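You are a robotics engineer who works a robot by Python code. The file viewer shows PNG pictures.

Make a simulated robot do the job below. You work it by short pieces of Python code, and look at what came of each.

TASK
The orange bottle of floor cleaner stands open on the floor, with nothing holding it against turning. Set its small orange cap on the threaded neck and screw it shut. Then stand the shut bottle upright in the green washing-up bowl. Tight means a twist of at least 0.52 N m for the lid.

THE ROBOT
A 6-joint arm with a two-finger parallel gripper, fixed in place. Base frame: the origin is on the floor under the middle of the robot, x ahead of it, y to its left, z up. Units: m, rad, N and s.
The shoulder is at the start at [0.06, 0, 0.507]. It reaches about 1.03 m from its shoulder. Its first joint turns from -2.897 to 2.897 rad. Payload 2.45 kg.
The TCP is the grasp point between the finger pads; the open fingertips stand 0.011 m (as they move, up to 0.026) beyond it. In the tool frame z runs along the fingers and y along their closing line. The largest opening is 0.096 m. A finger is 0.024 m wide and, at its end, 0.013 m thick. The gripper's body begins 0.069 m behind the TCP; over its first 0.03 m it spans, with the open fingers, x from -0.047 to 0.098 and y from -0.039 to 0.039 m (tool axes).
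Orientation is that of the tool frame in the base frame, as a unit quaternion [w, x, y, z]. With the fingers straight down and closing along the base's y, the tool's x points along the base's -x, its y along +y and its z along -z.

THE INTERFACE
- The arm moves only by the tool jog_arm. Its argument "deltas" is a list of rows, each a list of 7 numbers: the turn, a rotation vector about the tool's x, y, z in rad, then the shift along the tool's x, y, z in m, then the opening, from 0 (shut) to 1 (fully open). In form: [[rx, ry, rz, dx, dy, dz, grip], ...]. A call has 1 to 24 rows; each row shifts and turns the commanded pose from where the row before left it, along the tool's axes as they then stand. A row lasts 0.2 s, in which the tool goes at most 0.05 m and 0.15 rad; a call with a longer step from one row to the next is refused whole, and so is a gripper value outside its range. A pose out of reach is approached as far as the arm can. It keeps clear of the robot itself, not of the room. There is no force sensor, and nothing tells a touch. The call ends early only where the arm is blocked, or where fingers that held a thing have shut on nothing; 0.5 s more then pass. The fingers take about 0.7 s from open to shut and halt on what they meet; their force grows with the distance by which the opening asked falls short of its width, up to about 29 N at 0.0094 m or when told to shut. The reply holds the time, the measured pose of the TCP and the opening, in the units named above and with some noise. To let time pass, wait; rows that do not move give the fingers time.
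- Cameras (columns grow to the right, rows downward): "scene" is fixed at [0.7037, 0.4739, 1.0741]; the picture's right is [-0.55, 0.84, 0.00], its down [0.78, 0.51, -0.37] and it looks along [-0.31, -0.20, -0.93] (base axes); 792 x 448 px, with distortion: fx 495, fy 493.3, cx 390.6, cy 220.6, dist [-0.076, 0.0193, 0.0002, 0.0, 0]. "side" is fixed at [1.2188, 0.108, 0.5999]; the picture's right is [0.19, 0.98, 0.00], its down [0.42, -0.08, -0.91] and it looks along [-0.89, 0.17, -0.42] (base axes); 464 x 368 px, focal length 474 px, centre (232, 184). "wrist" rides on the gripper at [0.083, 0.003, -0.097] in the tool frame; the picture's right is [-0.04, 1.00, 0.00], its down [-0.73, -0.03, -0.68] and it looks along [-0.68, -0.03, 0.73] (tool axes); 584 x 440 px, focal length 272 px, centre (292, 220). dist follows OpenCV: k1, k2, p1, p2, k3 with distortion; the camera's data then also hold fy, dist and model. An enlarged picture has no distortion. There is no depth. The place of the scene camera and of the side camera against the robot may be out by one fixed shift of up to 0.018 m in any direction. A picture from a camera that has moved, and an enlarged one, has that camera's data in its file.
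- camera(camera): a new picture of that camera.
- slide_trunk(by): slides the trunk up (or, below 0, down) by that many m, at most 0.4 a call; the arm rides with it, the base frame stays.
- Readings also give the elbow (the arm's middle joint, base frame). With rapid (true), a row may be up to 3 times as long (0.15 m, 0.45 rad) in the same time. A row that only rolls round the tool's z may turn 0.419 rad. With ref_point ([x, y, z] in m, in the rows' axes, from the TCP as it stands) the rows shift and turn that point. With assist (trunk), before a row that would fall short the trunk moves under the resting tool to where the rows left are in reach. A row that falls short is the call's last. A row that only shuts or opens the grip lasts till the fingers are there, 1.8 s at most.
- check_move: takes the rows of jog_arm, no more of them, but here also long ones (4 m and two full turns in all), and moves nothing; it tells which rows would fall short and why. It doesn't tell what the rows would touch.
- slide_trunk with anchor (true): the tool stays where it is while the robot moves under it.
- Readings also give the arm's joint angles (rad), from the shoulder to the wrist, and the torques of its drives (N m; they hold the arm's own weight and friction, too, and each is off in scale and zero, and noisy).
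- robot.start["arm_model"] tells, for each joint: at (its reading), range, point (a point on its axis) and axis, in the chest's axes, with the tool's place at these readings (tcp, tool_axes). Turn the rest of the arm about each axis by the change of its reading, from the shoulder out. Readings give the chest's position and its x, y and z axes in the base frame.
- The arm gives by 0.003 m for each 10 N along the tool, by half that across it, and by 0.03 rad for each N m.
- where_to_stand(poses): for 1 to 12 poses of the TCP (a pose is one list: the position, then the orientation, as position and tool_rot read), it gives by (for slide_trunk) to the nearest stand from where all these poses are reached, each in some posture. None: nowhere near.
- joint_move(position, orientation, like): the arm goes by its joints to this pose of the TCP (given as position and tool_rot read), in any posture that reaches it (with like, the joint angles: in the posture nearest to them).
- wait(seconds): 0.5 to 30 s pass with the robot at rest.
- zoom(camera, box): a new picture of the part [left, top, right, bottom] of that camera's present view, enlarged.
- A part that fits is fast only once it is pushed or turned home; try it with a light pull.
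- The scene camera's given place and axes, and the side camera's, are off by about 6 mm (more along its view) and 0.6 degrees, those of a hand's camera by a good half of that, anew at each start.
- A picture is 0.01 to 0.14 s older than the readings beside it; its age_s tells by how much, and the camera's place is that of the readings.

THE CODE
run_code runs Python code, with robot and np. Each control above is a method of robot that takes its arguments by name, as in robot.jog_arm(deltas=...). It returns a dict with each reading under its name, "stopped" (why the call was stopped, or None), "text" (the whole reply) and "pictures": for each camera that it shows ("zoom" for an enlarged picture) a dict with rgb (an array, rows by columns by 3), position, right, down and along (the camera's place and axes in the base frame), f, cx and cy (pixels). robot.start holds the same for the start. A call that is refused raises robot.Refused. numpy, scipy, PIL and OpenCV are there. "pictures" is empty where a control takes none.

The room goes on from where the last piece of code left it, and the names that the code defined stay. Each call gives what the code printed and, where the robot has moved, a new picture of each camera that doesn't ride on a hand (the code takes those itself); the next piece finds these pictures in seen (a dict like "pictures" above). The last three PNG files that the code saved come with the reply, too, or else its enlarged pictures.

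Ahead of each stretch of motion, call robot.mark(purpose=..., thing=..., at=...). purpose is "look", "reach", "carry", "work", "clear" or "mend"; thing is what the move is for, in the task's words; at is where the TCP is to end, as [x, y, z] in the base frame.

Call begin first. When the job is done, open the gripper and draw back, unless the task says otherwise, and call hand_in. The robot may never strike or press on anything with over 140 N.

Request:
begin()

```text
The code runs in /workdir/runs/start0.
clock: 0.0
position: [0.5291, 0.011, 0.3961]
tool_rot: [0.0, 0.0, 1.0, 0.0]
grip_width: 0.0958
joint angles: [-0.023, 0.368, 0.0, 2.058, 0.0, 0.716, 0.023]
joint torques: [-0.57, -23.04, 1.61, -8.54, -0.4, 0.25, 0.13]
elbow: [0.2485, 0.0042, 0.8821]
trunk travel left (down, up): [-0.042, 0.108]
chest position: [0.0002, -0.0001, 0.5074]
chest axes: [[1.0, -0.0002, -0.0001], [0.0002, 1.0, -0.0001], [0.0001, 0.0001, 1.0]]
at 0 s; pictures: scene, side
```

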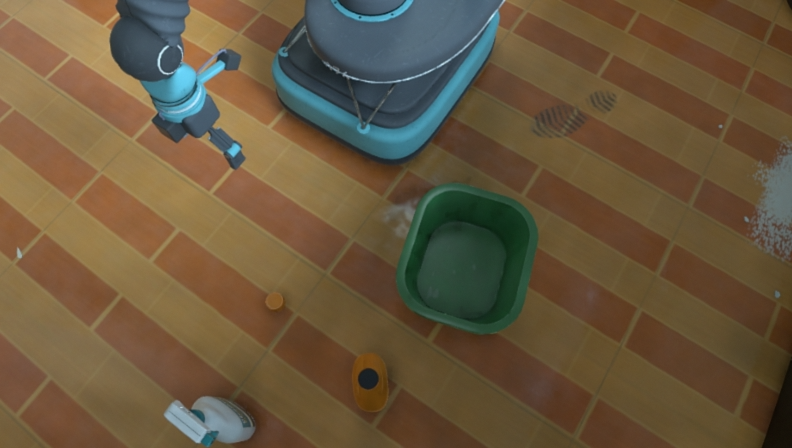

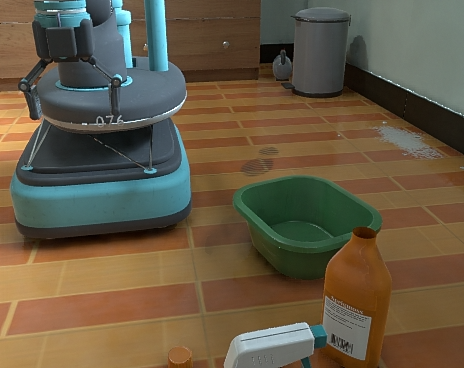

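```python
print(robot.start.keys())
print(robot.start['text'])
print(robot.start['arm_model'])
for k,v in robot.start['pictures'].items():
    print(k,{a:b for a,b in v.items() if a!='rgb'})
from PIL import Image
z1=robot.zoom(camera='scene',box=[330,335,420,425])
z2=robot.zoom(camera='side',box=[300,215,420,368])
z3=robot.zoom(camera='side',box=[150,328,210,368])
for i,z in enumerate([z1,z2,z3]):
    p=z['pictures']['zoom'];print(p['rgb'].shape,{a:b for a,b in p.items() if a!='rgb'})
    Image.fromarray(p['rgb']).save(f'z{i}.png')
```

```text
dict_keys(['stopped', 'text', 'clock', 'position', 'tool_rot', 'grip_width', 'joint angles', 'joint torques', 'elbow', 'trunk travel left (down, up)', 'chest position', 'chest axes', 'pictures', 'arm_model'])
clock: 0.0
position: [0.5291, 0.011, 0.3961]
tool_rot: [0.0, 0.0, 1.0, 0.0]
grip_width: 0.0958
joint angles: [-0.023, 0.368, 0.0, 2.058, 0.0, 0.716, 0.023]
joint torques: [-0.57, -23.04, 1.61, -8.54, -0.4, 0.25, 0.13]
elbow: [0.2485, 0.0042, 0.8821]
trunk travel left (down, up): [-0.042, 0.108]
chest position: [0.0002, -0.0001, 0.5074]
chest axes: [[1.0, -0.0002, -0.0001], [0.0002, 1.0, -0.0001], [0.0001, 0.0001, 1.0]]
{'at': [-0.02321, 0.36844, 0.0, 2.05705, 0.0, 0.71611, 0.02339], 'range': [[-2.86234, 2.86234], [-1.46608, 2.05949], [0.0, 0.0], [0.03491, 2.56563], [-2.86234, 2.86234], [-2.00713, 2.00713], [-3.00197, 3.00197]], 'point': [[0.06, 0.0, -0.1749], [0.06, 0.0, 0.0001], [0.1049, 0.001, 0.1165], [0.2471, 0.0043, 0.3737], [0.3579, 0.0068, 0.3074], [0.5293, 0.0108, 0.1104], [0.5293, 0.0108, 0.0404]], 'axis': [[0.0001, 0.0001, -1.0], [-0.0231, 0.9997, 0.0001], [0.0, 0.0, 0.0], [-0.0231, 0.9997, 0.0001], [0.6564, 0.0153, -0.7543], [-0.0232, 0.9997, 0.0], [0.0001, 0.0, -1.0]], 'slides': [False, False, False, False, False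, False, False], 'tcp': [0.5293, 0.0108, -0.1112], 'tool_axes': [[-1.0, 0.0001, -0.0001], [0.0001, 1.0, 0.0], [0.0001, 0.0, -1.0]]}
scene {'position': array([0.7037, 0.4739, 1.0741]), 'right': array([-0.5485,  0.8362,  0.    ]), 'down': array([ 0.7758,  0.5089, -0.373 ]), 'along': array([-0.3119, -0.2046, -0.9278]), 'f': 495.0, 'cx': 390.6, 'cy': 220.6, 'fy': 493.3, 'dist': array([-0.076 ,  0.0193,  0.0002,  0.    ,  0.    ]), 'model': 'radial', 'age_s': 0.072}
wrist {'position': array([0.4454, 0.0141, 0.4899]), 'right': array([0.0396, 0.9992, 0.001 ]), 'down': array([ 0.733 , -0.0297,  0.6796]), 'along': array([ 0.6791, -0.0262, -0.7336]), 'f': 272.1, 'cx': 292.0, 'cy': 220.0, 'age_s': 0.032}
side {'position': array([1.2188, 0.108 , 0.5999]), 'right': array([0.1865, 0.9825, 0.    ]), 'down': array([ 0.4153, -0.0788, -0.9063]), 'along': array([-0.8904,  0.169 , -0.4227]), 'f': 473.7, 'cx': 232.0, 'cy': 184.0, 'age_s': 0.102}
(447, 792, 3) {'position': array([0.7037, 0.4739, 1.0741]), 'right': array([-0.5485,  0.8362,  0.    ]), 'down': array([ 0.7758,  0.5089, -0.373 ]), 'along': array([-0.3119, -0.2046, -0.9278]), 'f': 2386.6, 'cx': 472.3, 'cy': -555.7, 'age_s': 0.072}
(368, 464, 3) {'position': array([1.2188, 0.108 , 0.5999]), 'right': array([0.1865, 0.9825, 0.    ]), 'down': array([ 0.4153, -0.0788, -0.9063]), 'along': array([-0.8904,  0.169 , -0.4227]), 'f': 1139.5, 'cx': -75.9, 'cy': -74.6, 'age_s': 0.102}
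(368, 464, 3) {'position': array([1.2188, 0.108 , 0.5999]), 'right': array([0.1865, 0.9825, 0.    ]), 'down': array([ 0.4153, -0.0788, -0.9063]), 'along': array([-0.8904,  0.169 , -0.4227]), 'f': 3663.6, 'cx': 634.1, 'cy': -1054.9, 'age_s': 0.102}
at 0 s; pictures: z0.png, z1.png, z2.png
```

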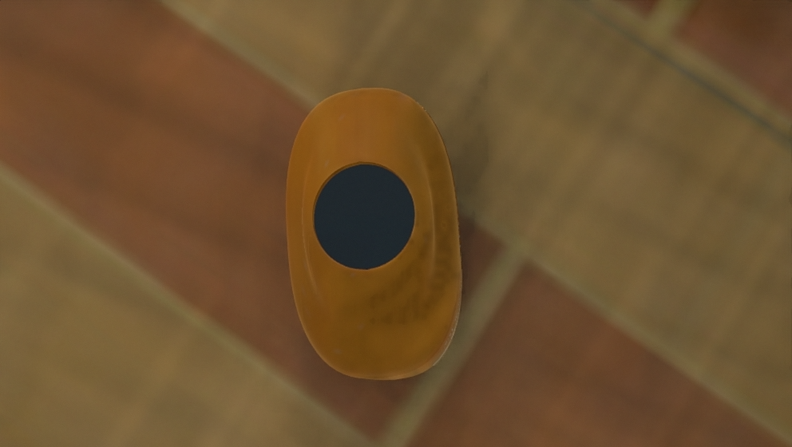

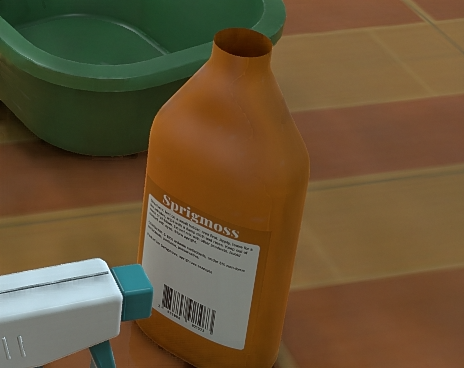

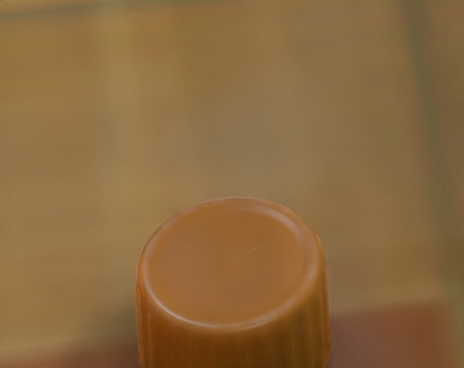

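```python
z4=robot.zoom(camera='scene',box=[244,281,304,321])
z5=robot.zoom(camera='scene',box=[330,170,600,345])
w0=robot.camera(camera='wrist')
for i,z in enumerate([z4,z5]):
    p=z['pictures']['zoom'];print(p['rgb'].shape,{a:b for a,b in p.items() if a!='rgb'})
    Image.fromarray(p['rgb']).save(f'z{i}.png')
p=w0['pictures']['wrist'];print({a:b for a,b in p.items() if a!='rgb'})
Image.fromarray(p['rgb']).resize((1168,880),Image.LANCZOS).save('z2.png')
```

```text
(447, 792, 3) {'position': array([0.7037, 0.4739, 1.0741]), 'right': array([-0.5485,  0.8362,  0.    ]), 'down': array([ 0.7758,  0.5089, -0.373 ]), 'along': array([-0.3119, -0.2046, -0.9278]), 'f': 5404.0, 'cx': 1678.6, 'cy': -663.6, 'age_s': 0.072}
(447, 792, 3) {'position': array([0.7037, 0.4739, 1.0741]), 'right': array([-0.5485,  0.8362,  0.    ]), 'down': array([ 0.7758,  0.5089, -0.373 ]), 'along': array([-0.3119, -0.2046, -0.9278]), 'f': 1239.0, 'cx': 205.4, 'cy': 128.8, 'age_s': 0.072}
{'position': array([0.4454, 0.0141, 0.4899]), 'right': array([0.0396, 0.9992, 0.001 ]), 'down': array([ 0.733 , -0.0297,  0.6796]), 'along': array([ 0.6791, -0.0262, -0.7336]), 'f': 272.1, 'cx': 292.0, 'cy': 220.0, 'age_s': 0.032}
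at 0 s; pictures: z0.png, z1.png, z2.png
```

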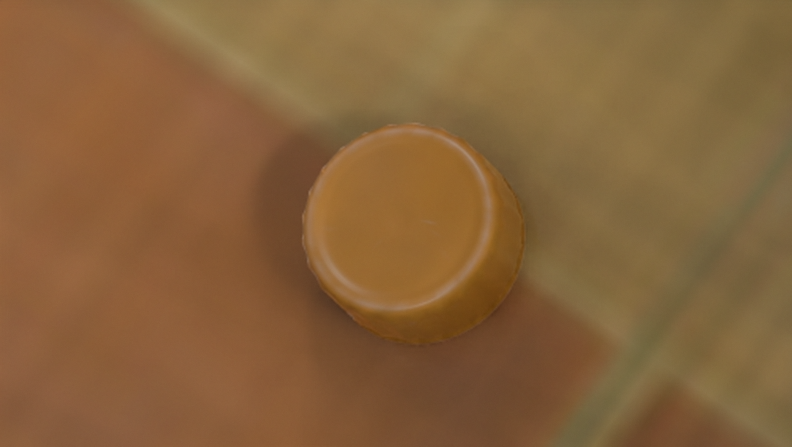

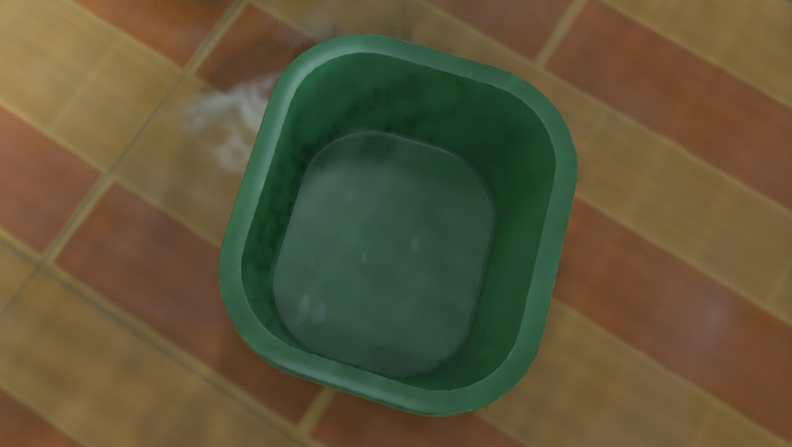

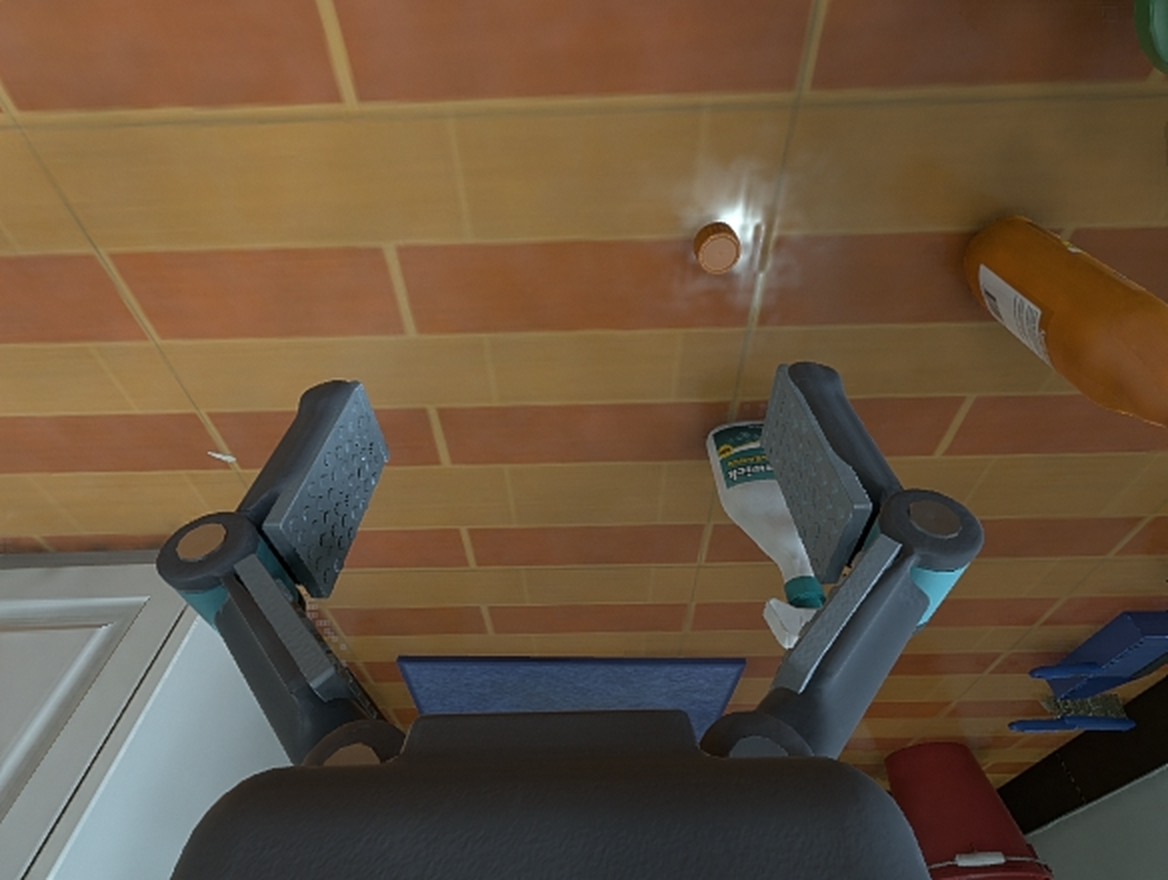

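```python
import cv2
from scipy.spatial.transform import Rotation as Rot
from scipy.optimize import least_squares
def ray(p,u,v):
    if 'dist' in p:
        K=np.array([[p['f'],0,p['cx']],[0,p.get('fy',p['f']),p['cy']],[0,0,1]])
        x,y=cv2.undistortPoints(np.array([[[u,v]]],float),K,np.array(p['dist']))[0,0]
    else:
        x=(u-p['cx'])/p['f'];y=(v-p['cy'])/p.get('fy',p['f'])
    d=x*np.array(p['right'])+y*np.array(p['down'])+np.array(p['along'])
    return np.array(p['position']),d/np.linalg.norm(d)
def onz(p,u,v,z):
    o,d=ray(p,u,v);return o+d*(z-o[2])/d[2]
def proj(p,X):
    X=np.atleast_2d(X)-np.array(p['position'])
    x=X@p['right'];y=X@p['down'];z=X@p['along'];x=x/z;y=y/z
    if 'dist' in p:
        k1,k2,p1,p2,k3=p['dist'];r2=x*x+y*y;s=1+k1*r2+k2*r2**2
        x,y=x*s+2*p1*x*y+p2*(r2+2*x*x),y*s+p1*(r2+2*y*y)+2*p2*x*y
    return np.c_[x*p['f']+p['cx'],y*p.get('fy',p['f'])+p['cy']]
def tri(*rs):
    A=np.zeros((3,3));b=np.zeros(3)
    for o,d in rs:
        M=np.eye(3)-np.outer(d,d);A+=M;b+=M@o
    X=np.linalg.solve(A,b)
    return X,[np.linalg.norm(np.cross(X-o,d)) for o,d in rs]
np.set_printoptions(precision=4,suppress=True)
Z=lambda z:z['pictures']['zoom']
W0=w0['pictures']['wrist']
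print('neck',tri(ray(Z(z1),364.5,216),ray(Z(z2),242.5,42)))
print('cap',tri(ray(Z(z4),399,217),ray(Z(z3),230,264)))
print('cap',tri(ray(Z(z4),399,217),ray(Z(z3),230,264),ray(W0,359,127.5)))
print('cap',tri(ray(Z(z4),399,217),ray(W0,359,127.5)))
print('cap',tri(ray(Z(z3),230,264),ray(W0,359,127.5)))
z6=robot.zoom(camera='wrist',box=[320,95,400,155])
z7=robot.zoom(camera='wrist',box=[440,100,584,220])
z8=robot.zoom(camera='side',box=[335,215,395,262])
for i,z in enumerate([z6,z7,z8]):
    p=z['pictures']['zoom'];print(p['rgb'].shape,{a:b for a,b in p.items() if a!='rgb'})
    Image.fromarray(p['rgb']).save(f'z{i}.png')
```

```text
neck (array([0.6735, 0.4098, 0.2454]), [np.float64(0.0030006616073111887), np.float64(0.003000661607311204)])
cap (array([0.6442, 0.1347, 0.0331]), [np.float64(0.002603021171721165), np.float64(0.00260302117172116)])
cap (array([0.6481, 0.1307, 0.035 ]), [np.float64(0.007473105600031842), np.float64(0.0029423978944509354), np.float64(0.009389120919543685)])
cap (array([0.6504, 0.1295, 0.0264]), [np.float64(0.00782781655670756), np.float64(0.007827816556707716)])
cap (array([0.6505, 0.1269, 0.0394]), [np.float64(0.005308853116159377), np.float64(0.005308853116159449)])
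(440, 584, 3) {'position': array([0.4454, 0.0141, 0.4899]), 'right': array([0.0396, 0.9992, 0.001 ]), 'down': array([ 0.733 , -0.0297,  0.6796]), 'along': array([ 0.6791, -0.0262, -0.7336]), 'f': 1986.1, 'cx': -204.4, 'cy': 913.5, 'age_s': 0.032}
(440, 584, 3) {'position': array([0.4454, 0.0141, 0.4899]), 'right': array([0.0396, 0.9992, 0.001 ]), 'down': array([ 0.733 , -0.0297,  0.6796]), 'along': array([ 0.6791, -0.0262, -0.7336]), 'f': 997.6, 'cx': -486.7, 'cy': 440.0, 'age_s': 0.032}
(368, 464, 3) {'position': array([1.2188, 0.108 , 0.5999]), 'right': array([0.1865, 0.9825, 0.    ]), 'down': array([ 0.4153, -0.0788, -0.9063]), 'along': array([-0.8904,  0.169 , -0.4227]), 'f': 3663.6, 'cx': -796.5, 'cy': -237.5, 'age_s': 0.102}
at 0 s; pictures: z0.png, z1.png, z2.png
```

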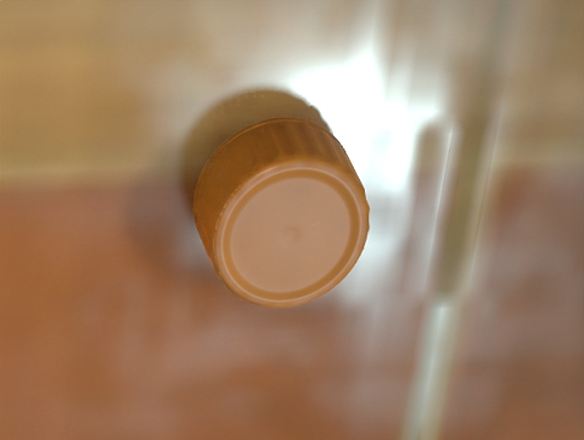

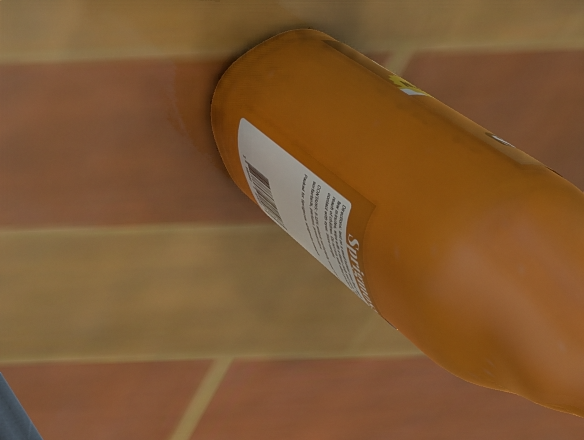

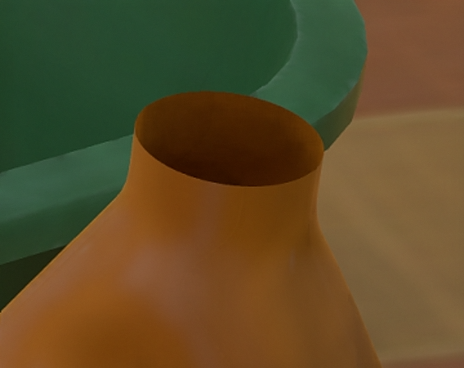

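```python
S0=robot.start['pictures']['scene'];D0=robot.start['pictures']['side']
def ortho(p,x0=0.2,x1=1.0,y0=-0.3,y1=0.8,res=0.001,z=0):
    xs=np.arange(x0,x1,res);ys=np.arange(y0,y1,res)
    Y,X=np.meshgrid(ys,xs)
    P=np.c_[X.ravel(),Y.ravel(),np.full(X.size,z)]
    uv=proj(p,P).astype(np.float32)
    uv[((P-p['position'])@p['along'])<0.01]=-10
    return cv2.remap(p['rgb'],uv[:,0].reshape(X.shape),uv[:,1].reshape(X.shape),cv2.INTER_CUBIC)
for i,p in enumerate([S0,D0,W0]):
    Image.fromarray(ortho(p)).save(f'z{i}.png')
```

```text
at 0 s; pictures: z0.png, z1.png, z2.png
```

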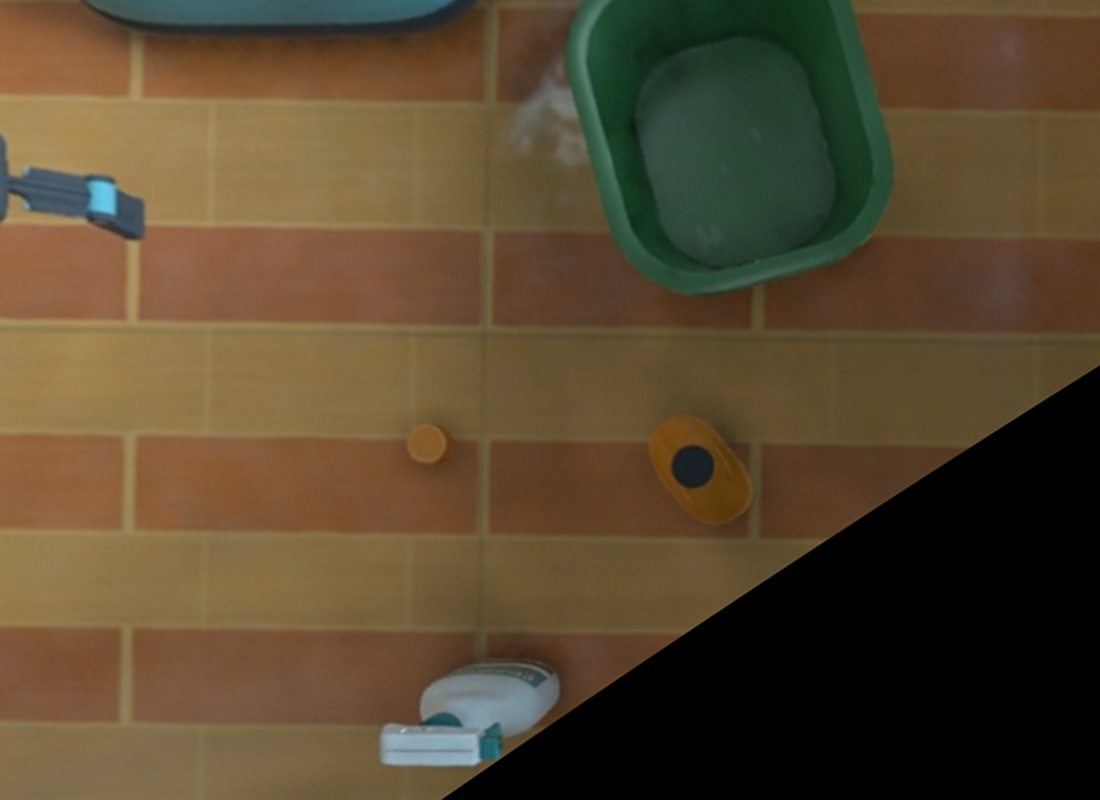

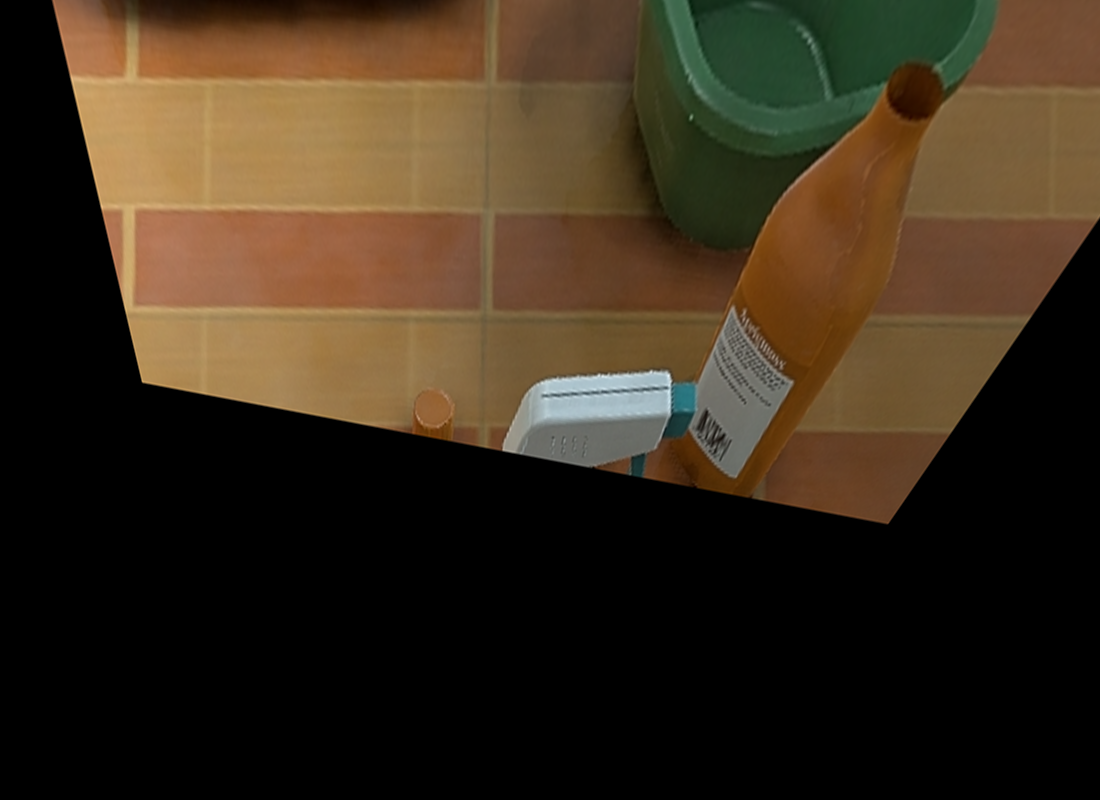

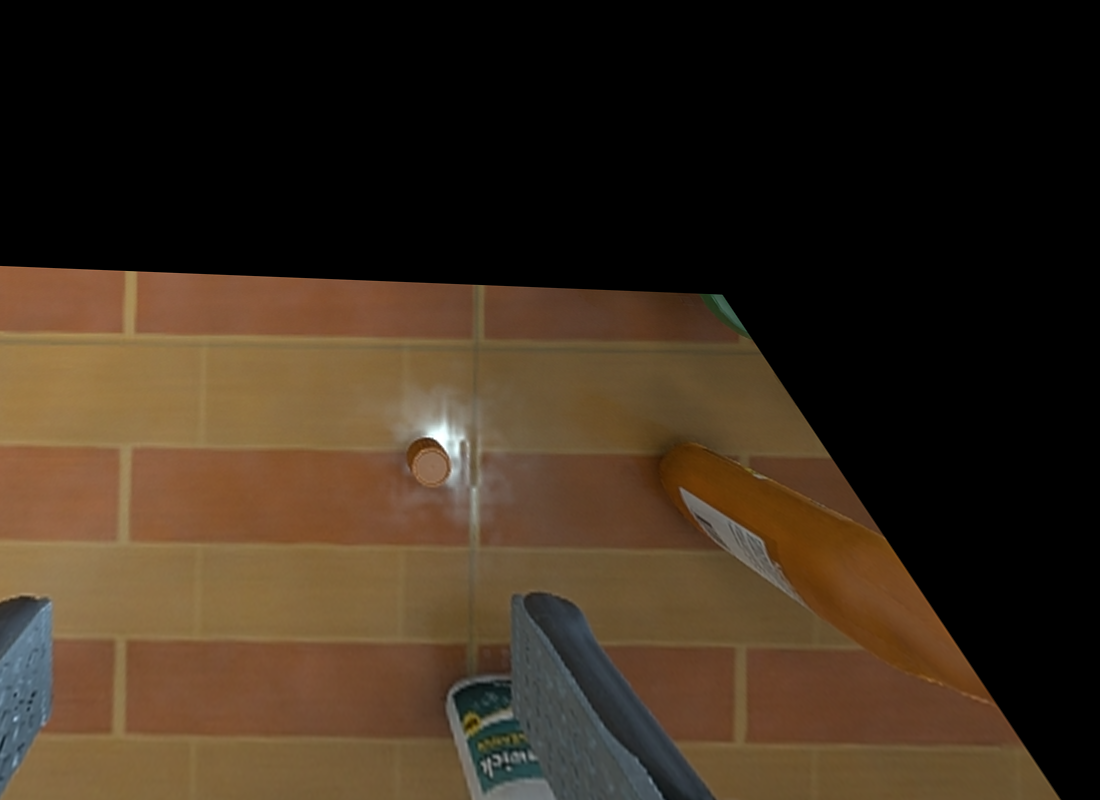

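```python
def feat(im):
    a=im.astype(np.float32)+4
    g=np.log(a[...,1])
    return cv2.GaussianBlur(g,(0,0),3)-cv2.GaussianBlur(g,(0,0),14)
def match(ref,p,xy,h=0.03,s=0.03,res=0.0005):
    x,y=xy
    m=0.015
    A=ortho(ref,x-h-m,x+h+m,y-h-m,y+h+m,res);B=ortho(p,x-h-s-m,x+h+s+m,y-h-s-m,y+h+s+m,res)
    k=int(round(m/res))
    a=feat(A)[k:-k,k:-k];b=feat(B)[k:-k,k:-k]
    r=cv2.matchTemplate(b,a,cv2.TM_CCOEFF_NORMED)
    i,j=np.unravel_index(r.argmax(),r.shape)
    if not(0<i<r.shape[0]-1 and 0<j<r.shape[1]-1): return None,0
    di=0.5*(r[i-1,j]-r[i+1,j])/(r[i-1,j]-2*r[i,j]+r[i+1,j]);dj=0.5*(r[i,j-1]-r[i,j+1])/(r[i,j-1]-2*r[i,j]+r[i,j+1])
    return np.array([x-s+(i+di)*res,y-s+(j+dj)*res]),r[i,j]
J=[(135,95),(490,100),(488,230),(487,327),(131,322),(129,434),(127,532),(126,627),(124,722),(483,535),(483,438),(482,630),(758,331),(1045,113),(1043,240),(208,324),(412,326),(210,97),(418,99),(415,228),(208,226),(204,532),(408,535),(203,627),(407,629)]
J=[(0.2+v/1000,-0.3+u/1000) for u,v in J]
for xy in J:
    o=[]
    for p in (D0,W0):
        q,c=match(S0,p,xy);o.append((None if q is None else np.round((q-xy)*1000,1),round(float(c),2)))
    print(np.round(xy,3),o)
```

```text
[ 0.295 -0.165] [(array([-19.4,  -4.5]), 0.97), (None, 0.0)]
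[0.3  0.19] [(array([-20.9,   0.3]), 0.93), (None, 0.0)]
[0.43  0.188] [(array([-17.7,   0.1]), 0.97), (array([ 22.8, -26.8]), 0.06)]
[0.527 0.187] [(array([-15.4,  -0.1]), 0.98), (array([13.4, -8.3]), 0.98)]
[ 0.522 -0.169] [(array([-13.9,  -5.7]), 0.44), (array([13.1, -2.9]), 0.99)]
[ 0.634 -0.171] [(array([21., 14.]), 1.0), (array([11.9, -4.4]), 0.99)]
[ 0.732 -0.173] [(None, 0.0), (array([11.6, -4.9]), 0.99)]
[ 0.827 -0.174] [(None, 0.0), (array([11.5, -6.2]), 0.99)]
[ 0.922 -0.176] [(None, 0.0), (array([12.1, -7. ]), 0.99)]
[0.735 0.183] [(None, 0.0), (array([11.9, -9.1]), 0.9)]
[0.638 0.183] [(array([ 9. , 18.2]), 0.36), (None, 0.0)]
[0.83  0.182] [(None, 0.0), (array([12.8, -9. ]), 0.85)]
[0.531 0.458] [(array([ -2.3, -26.7]), 0.3), (array([ 14., -21.]), 0.28)]
[0.313 0.745] [(array([-23.3,  11.6]), 0.96), (None, 0.0)]
[0.44  0.743] [(array([-19.5, -24.6]), 0.9), (None, 0.0)]
[ 0.524 -0.092] [(array([-14.5,  -3.6]), 0.99), (array([13.1, -4.3]), 0.99)]
[0.526 0.112] [(array([-15. ,  -0.8]), 0.98), (array([13.4, -6.7]), 0.98)]
[ 0.297 -0.09 ] [(array([-19.8,  -3.6]), 0.96), (None, 0.0)]
[0.299 0.118] [(array([-20.7,  -0.4]), 0.97), (None, 0.0)]
[0.428 0.115] [(array([-17.4,  -0.7]), 0.98), (array([ -7. , -11.2]), 1.0)]
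[ 0.426 -0.092] [(array([-16.8,  -3.6]), 0.97), (None, 0.0)]
[ 0.732 -0.096] [(None, 0.0), (array([11.6, -6.2]), 0.98)]
[0.735 0.108] [(None, 0.0), (array([11.8, -7.9]), 0.96)]
[ 0.827 -0.097] [(None, 0.0), (array([11.6, -6.9]), 0.98)]
[0.829 0.107] [(None, 0.0), (array([11.6, -7.9]), 0.97)]
at 0 s; pictures: none, as the robot has not moved
```

```python
def Rq(q): return Rot.from_quat([q[1],q[2],q[3],q[0]]).as_matrix()
def adj(p,d):
    # d: shift and turn in the camera's own axes
    M=np.c_[p['right'],p['down'],p['along']]
    q=dict(p);q['position']=np.array(p['position'])+M@d[:3]
    M2=M@Rot.from_rotvec(d[3:6]).as_matrix()
    q['right'],q['down'],q['along']=M2.T
    return q
obs=[] # (cam, pic, pointname, uv)
okD=[0,1,2,3,13,15,16,17,18,19,20];okW=[3,4,5,6,7,8,9,15,16,21,22,23,24]
pts={}
for i,xy in enumerate(J):
    if i in okD or i in okW:
        pts[f'f{i}']=np.array([*xy,0.]);obs.append(('scene',S0,f'f{i}',proj(S0,[*xy,0])[0],0.4))
    for nm,p,ok in (('side',D0,okD),('wrist',W0,okW)):
        if i in ok:
            q,c=match(S0,p,xy);obs.append((nm,p,f'f{i}',proj(p,[*q,0])[0],0.4))
pts['cap']=np.array([0.65,0.13,0.03]);pts['neck']=np.array([0.68,0.41,0.245])
obs+=[('scene',Z(z4),'cap',np.array([399,217.]),2),('side',Z(z3),'cap',np.array([229,263.]),2),('wrist',Z(z6),'cap',np.array([292,235.]),2),
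      ('scene',Z(z1),'neck',np.array([364.5,216]),1.5),('side',Z(z8),'neck',np.array([229.5,139]),1.5)]
def BA(obs,pts,extra=None):
    names=list(pts);cams=['scene','side','wrist']
    x0=np.r_[np.zeros(18),np.concatenate([pts[n] for n in names])]
    def f(x):
        C={c:x[6*i:6*i+6] for i,c in enumerate(cams)};P={n:x[18+3*i:21+3*i] for i,n in enumerate(names)}
        r=[C['scene'][:3]/0.009,C['scene'][3:]/0.007,C['side'][:3]/0.009,C['side'][3:]/0.007,C['wrist'][:3]/0.0025,C['wrist'][3:]/0.004]
        for c,p,n,uv,s in obs: r.append((proj(adj(p,C[c]),P[n])[0]-uv)/s)
        for n in names:
            if n[0]=='f': r.append([P[n][2]/0.0001])
        if extra: r.append(extra(C,P))
        return np.concatenate(r)
    s=least_squares(f,x0,loss='soft_l1',x_scale=0.001);x=s.x
    return {c:x[6*i:6*i+6] for i,c in enumerate(cams)},{n:x[18+3*i:21+3*i] for i,n in enumerate(names)},s
C,P,s=BA(obs,pts)
print(C,P['cap'],P['neck'],s.cost,len(s.fun))
def circ(c,r,n=90):
    t=np.linspace(0,2*np.pi,n);return np.c_[c[0]+r*np.cos(t),c[1]+r*np.sin(t),np.full(n,c[2])]
def over(p,curves,fn,scale=2):
    im=cv2.resize(p['rgb'],None,fx=scale,fy=scale,interpolation=cv2.INTER_CUBIC)
    for X in curves:
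        uv=(proj(p,X)+0.0)*scale
        for u,v in uv: cv2.circle(im,(int(round(u)),int(round(v))),1,(0,255,255),-1)
    Image.fromarray(im).save(fn)
c=P['cap']
cur=[circ([c[0],c[1],0],0.0195),circ([c[0],c[1],c[2]-0.002],0.0192)]
over(adj(Z(z4),C['scene']),cur,'z0.png',1);over(adj(Z(z6),C['wrist']),cur,'z1.png');over(adj(Z(z8),C['side']),[circ(P['neck'],0.017)],'z2.png')
```

```text
{'scene': array([-0.0109, -0.0008,  0.0068, -0.0074, -0.0007,  0.0014]), 'side': array([-0.0007,  0.0083, -0.0027, -0.0096, -0.0002,  0.001 ]), 'wrist': array([ 0.0007,  0.0004, -0.0013,  0.0034,  0.0026,  0.0003])} [0.6552 0.129  0.0234] [0.6837 0.4037 0.2347] 4.937241275532673 139
at 0 s; pictures: z0.png, z1.png, z2.png
```

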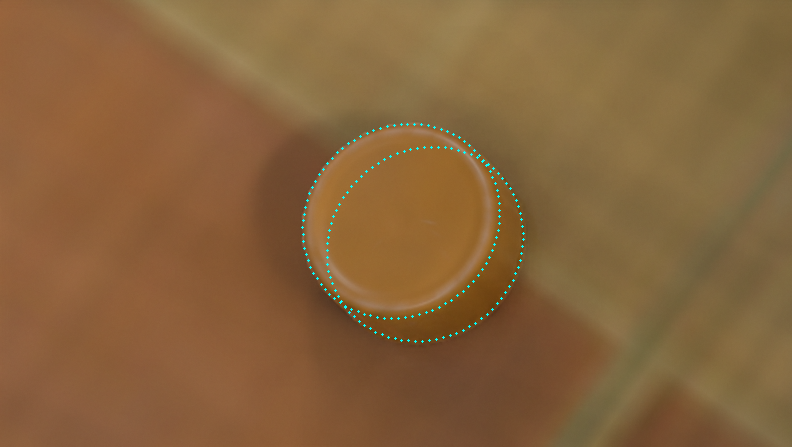

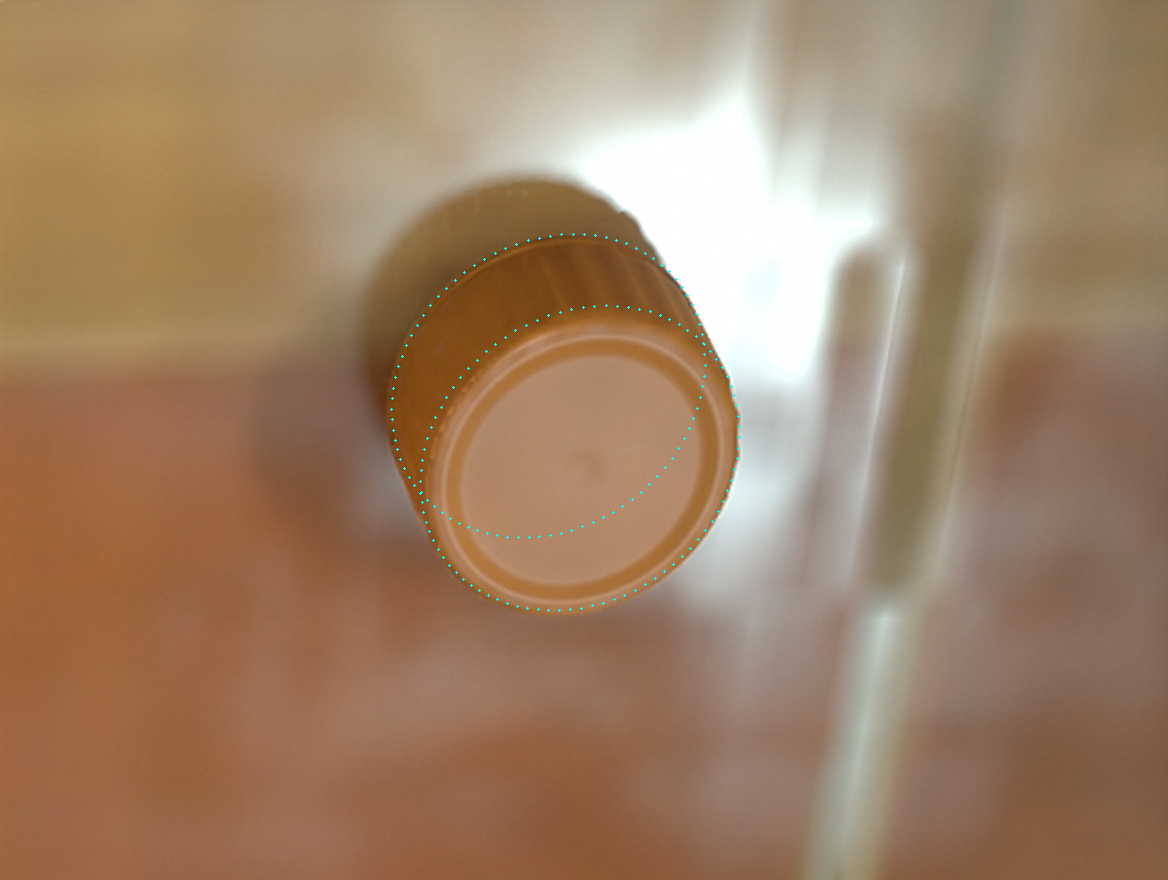

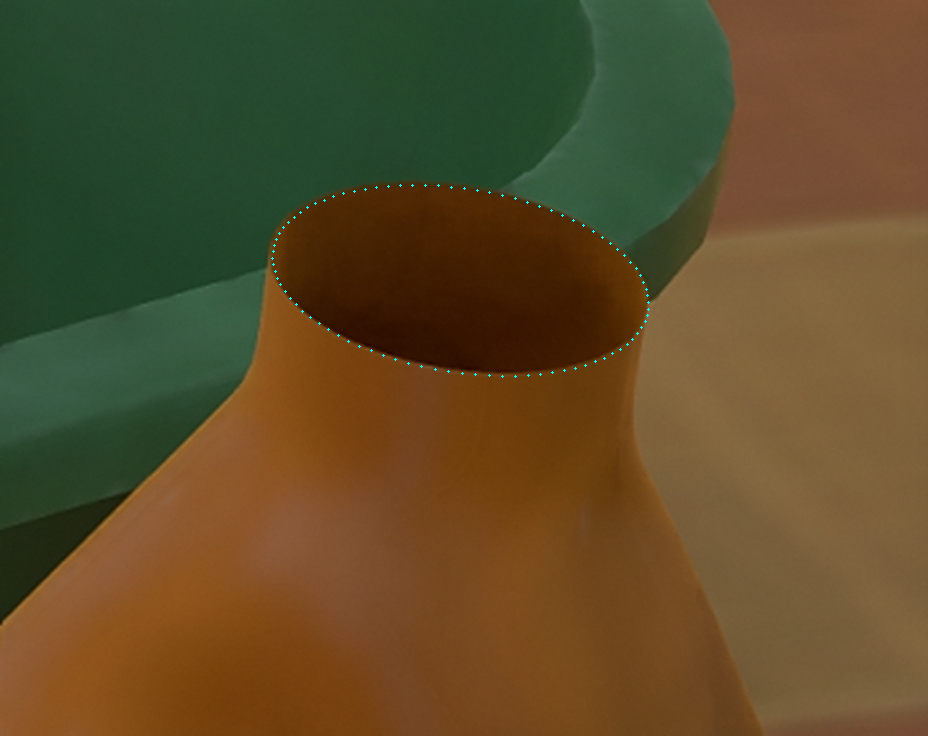

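```python
R0=np.diag([-1.,1,-1])
def Rth(th): return R0@Rot.from_rotvec([0,0,th]).as_matrix()
cmd={'p':np.array([0.5293,0.0108,0.3962]),'R':R0.copy(),'g':1.0,'th':0.0}
def rows_for(poses):
    p,R=cmd['p'].copy(),cmd['R'].copy();rows=[]
    for q,th,g in poses:
        Q=Rth(th)
        rows.append([*Rot.from_matrix(R.T@Q).as_rotvec(),*(R.T@(np.array(q)-p)),float(g)])
        p,R=np.array(q),Q
    return [[float(round(v,7)) for v in r] for r in rows]
log=[]
def show(r):
    R=Rq(r['tool_rot']);e=Rot.from_matrix(cmd['R'].T@R).as_rotvec()
    print('t',r['clock'],'stop',r['stopped'],'pos',r['position'],'err mm',np.round((np.array(r['position'])-cmd['p'])*1000,1),'rot err',e,'w',r['grip_width'],'\n  q',r['joint angles'],'tau',r['joint torques'])
def run(poses,**kw):
    r=robot.jog_arm(deltas=rows_for(poses),**kw)
    q,th,g=poses[-1];cmd.update(p=np.array(q,float),R=Rth(th),g=g,th=th)
    log.append((dict(cmd),{k:v for k,v in r.items() if k!='pictures'}));show(r);return r
def ease(n,a=0.25):
    t=np.arange(1,n+1)/n;v=1/(1-a)
    return np.where(t<a,v*t*t/(2*a),np.where(t>1-a,1-v*(1-t)**2/(2*a),v*(t-a/2)))
def bez(ctrl,s):
    from math import comb
    ctrl=np.array(ctrl,float);n=len(ctrl)-1;t=np.linspace(0,1,400)
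    B=sum(comb(n,i)*((1-t)**(n-i)*t**i)[:,None]*ctrl[i] for i in range(n+1))
    L=np.r_[0,np.cumsum(np.linalg.norm(np.diff(B,axis=0),axis=1))]
    if L[-1]<1e-9: return np.repeat(ctrl[:1],len(s),0)
    return np.c_[[np.interp(s*L[-1],L,B[:,k]) for k in range(3)]].T
def path(ctrl,th,g,n,a=0.25):
    s=ease(n,a);Q=bez([cmd['p']]+list(ctrl),s)
    return [(Q[i],cmd['th']+(th-cmd['th'])*s[i],cmd['g']+(g-cmd['g'])*s[i]) for i in range(n)]
pl=path([[0.655,0.129,0.25],[0.655,0.129,0.07]],-1.75,0.65,16)
print(np.abs(np.array(rows_for(pl))).max(0))
print(robot.check_move(deltas=rows_for(pl+[([0.655,0.129,0.029],-1.75,0.65),([0.684,0.404,0.29],-3.45,0),([0.684,0.404,0.25],-1,0),([0.684,0.404,0.25],1,0),([0.684,0.404,0.25],2.3,0)]))['text'])
for i in range(4): print(robot.camera(camera='wrist')['text'])
```

```text
[0.     0.     0.1458 0.0193 0.0111 0.031  0.9964]
every row is in reach
taken
taken
taken
taken
at 0 s; pictures: scene, side
```

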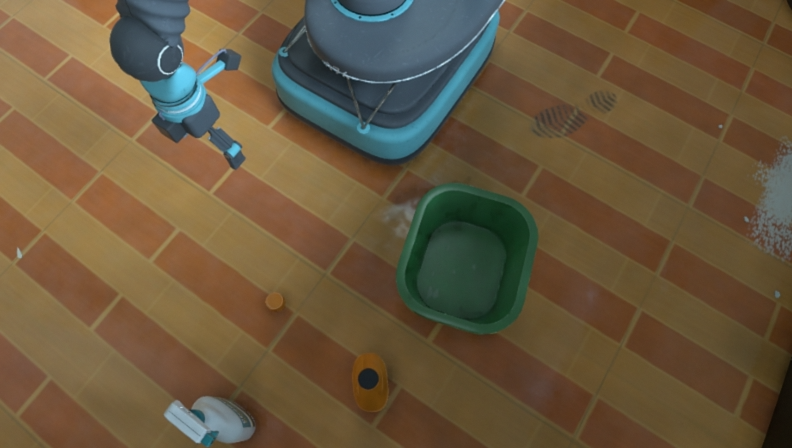

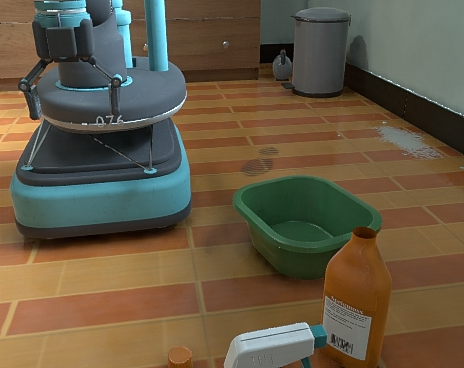

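```python
g_side0=Z(robot.zoom(camera='side',box=[0,20,150,140]));g_scene0=Z(robot.zoom(camera='scene',box=[130,40,280,180]))
robot.mark(purpose='reach',thing='small orange cap',at=[0.655,0.129,0.029])
r=run(pl)
print(r['text'])
W1=robot.camera(camera='wrist')['pictures']['wrist'];r1=r
print({a:b for a,b in W1.items() if a!='rgb'})
over(adj(W1,C['wrist']),cur,'z0.png')
```

```text
t 3.5 stop None pos [0.6562, 0.1293, 0.069] err mm [ 1.2  0.3 -1. ] rot err [-0.0018  0.0041  0.0035] w 0.0637 
  q [-0.215, 1.21, 0.0, 1.471, -0.003, 0.464, -1.529] tau [-0.29, -36.9, 1.46, -6.68, -0.38, 0.01, 0.21]
clock: 3.5
position: [0.6562, 0.1293, 0.069]
tool_rot: [0.002, 0.766, -0.642, 0.001]
grip_width: 0.0637
joint angles: [-0.215, 1.21, 0.0, 1.471, -0.003, 0.464, -1.529]
joint torques: [-0.29, -36.9, 1.46, -6.68, -0.38, 0.01, 0.21]
elbow: [0.451, 0.088, 0.6172]
joints allow a turn about the tool's z of: [4.538, -1.396]
trunk travel left (down, up): [-0.042, 0.108]
chest position: [0.0003, 0.0, 0.5074]
chest axes: [[1.0, 0.0, -0.0001], [0.0, 1.0, -0.0002], [0.0001, 0.0002, 1.0]]
{'position': array([0.6672, 0.0476, 0.1659]), 'right': array([-0.9906, -0.1366,  0.0014]), 'down': array([-0.0995,  0.7283,  0.678 ]), 'along': array([-0.0937,  0.6715, -0.7351]), 'f': 272.1, 'cx': 292.0, 'cy': 220.0, 'age_s': 0.032}
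at 4 s; pictures: scene, side, z0.png
```

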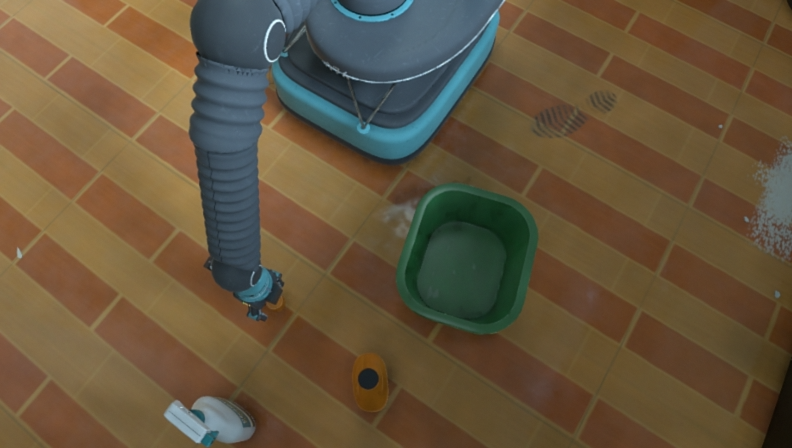

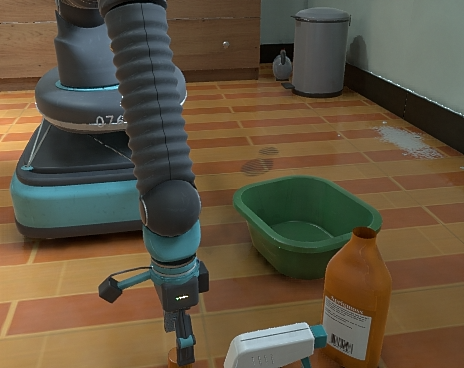

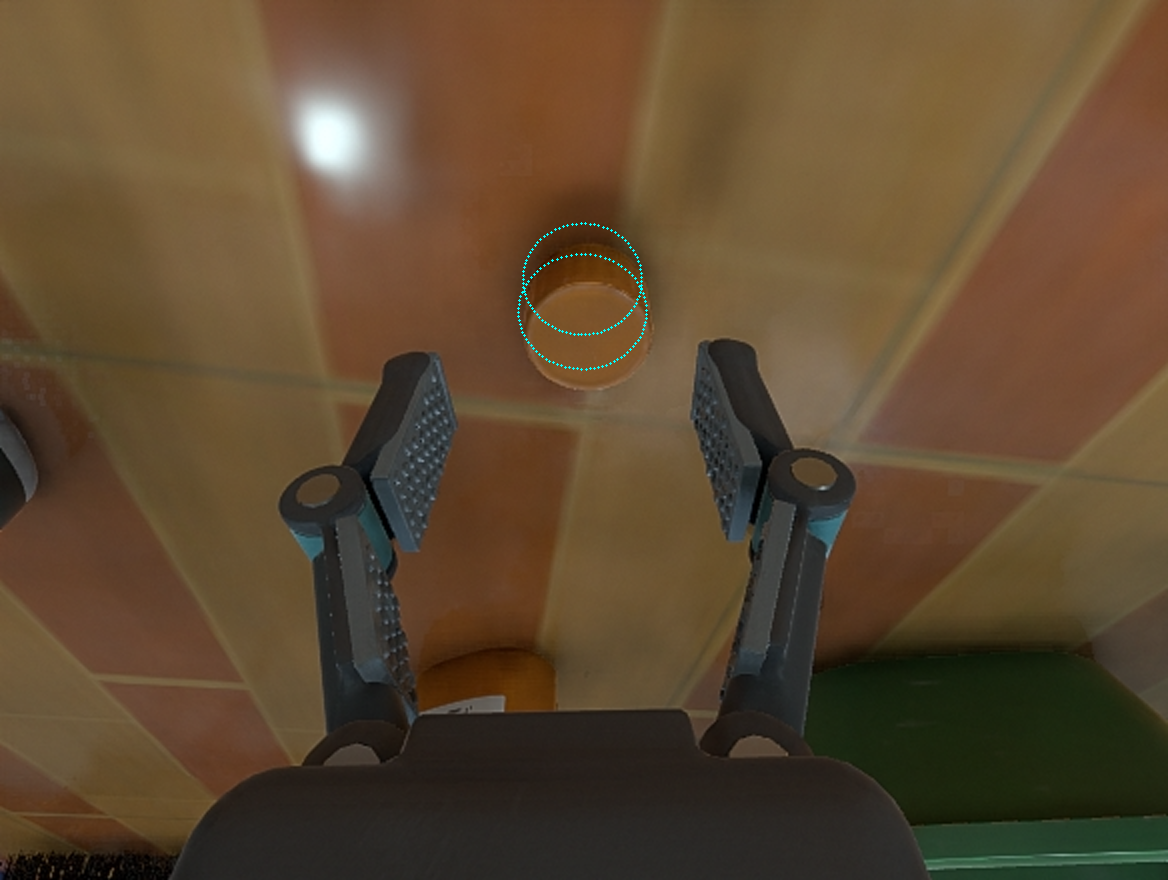

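```python
a1=Z(robot.zoom(camera='wrist',box=[235,112,355,202]))
a2=Z(robot.zoom(camera='side',box=[140,298,228,368]))
a3=Z(robot.zoom(camera='wrist',box=[130,140,440,300]))
for i,p in enumerate([a1,a2,a3]): over(p,[],f'z{i}.png')
for i,xy in enumerate(J):
    uv=proj(W1,[*xy,0])[0]
    if 0<uv[0]<584 and 0<uv[1]<440:
        q,c=match(S0,W1,xy,h=0.02);print(i,np.round(xy,3),uv*2,None if q is None else np.round((q-xy)*1000,1),c)
```

```text
2 [0.43  0.188] [1075.9431  470.5229] [8.4 4.2] 0.98495215
3 [0.527 0.187] [868.615  447.1261] None 0
9 [0.735 0.183] [357.6715 385.6792] [ -9.  -24.4] 0.53458136
10 [0.638 0.183] [609.7388 412.3294] [9.6 4. ] 0.83500195
11 [0.83  0.182] [ 87.0151 354.9077] [-21.3  27.8] 0.31060532
12 [0.531 0.458] [688.2868 705.2251] [-22.9  16.6] 0.39443514
13 [0.313 0.745] [806.9131 815.9358] [-0.5 28.6] 0.3500482
14 [0.44  0.743] [699.7962 811.5258] [-19.3 -23.6] 0.45589688
16 [0.526 0.112] [983.0682 282.8404] [9.1 3.4] 0.99024314
22 [0.735 0.108] [320.3817 177.8056] None 0
at 4 s; pictures: z0.png, z1.png, z2.png
```

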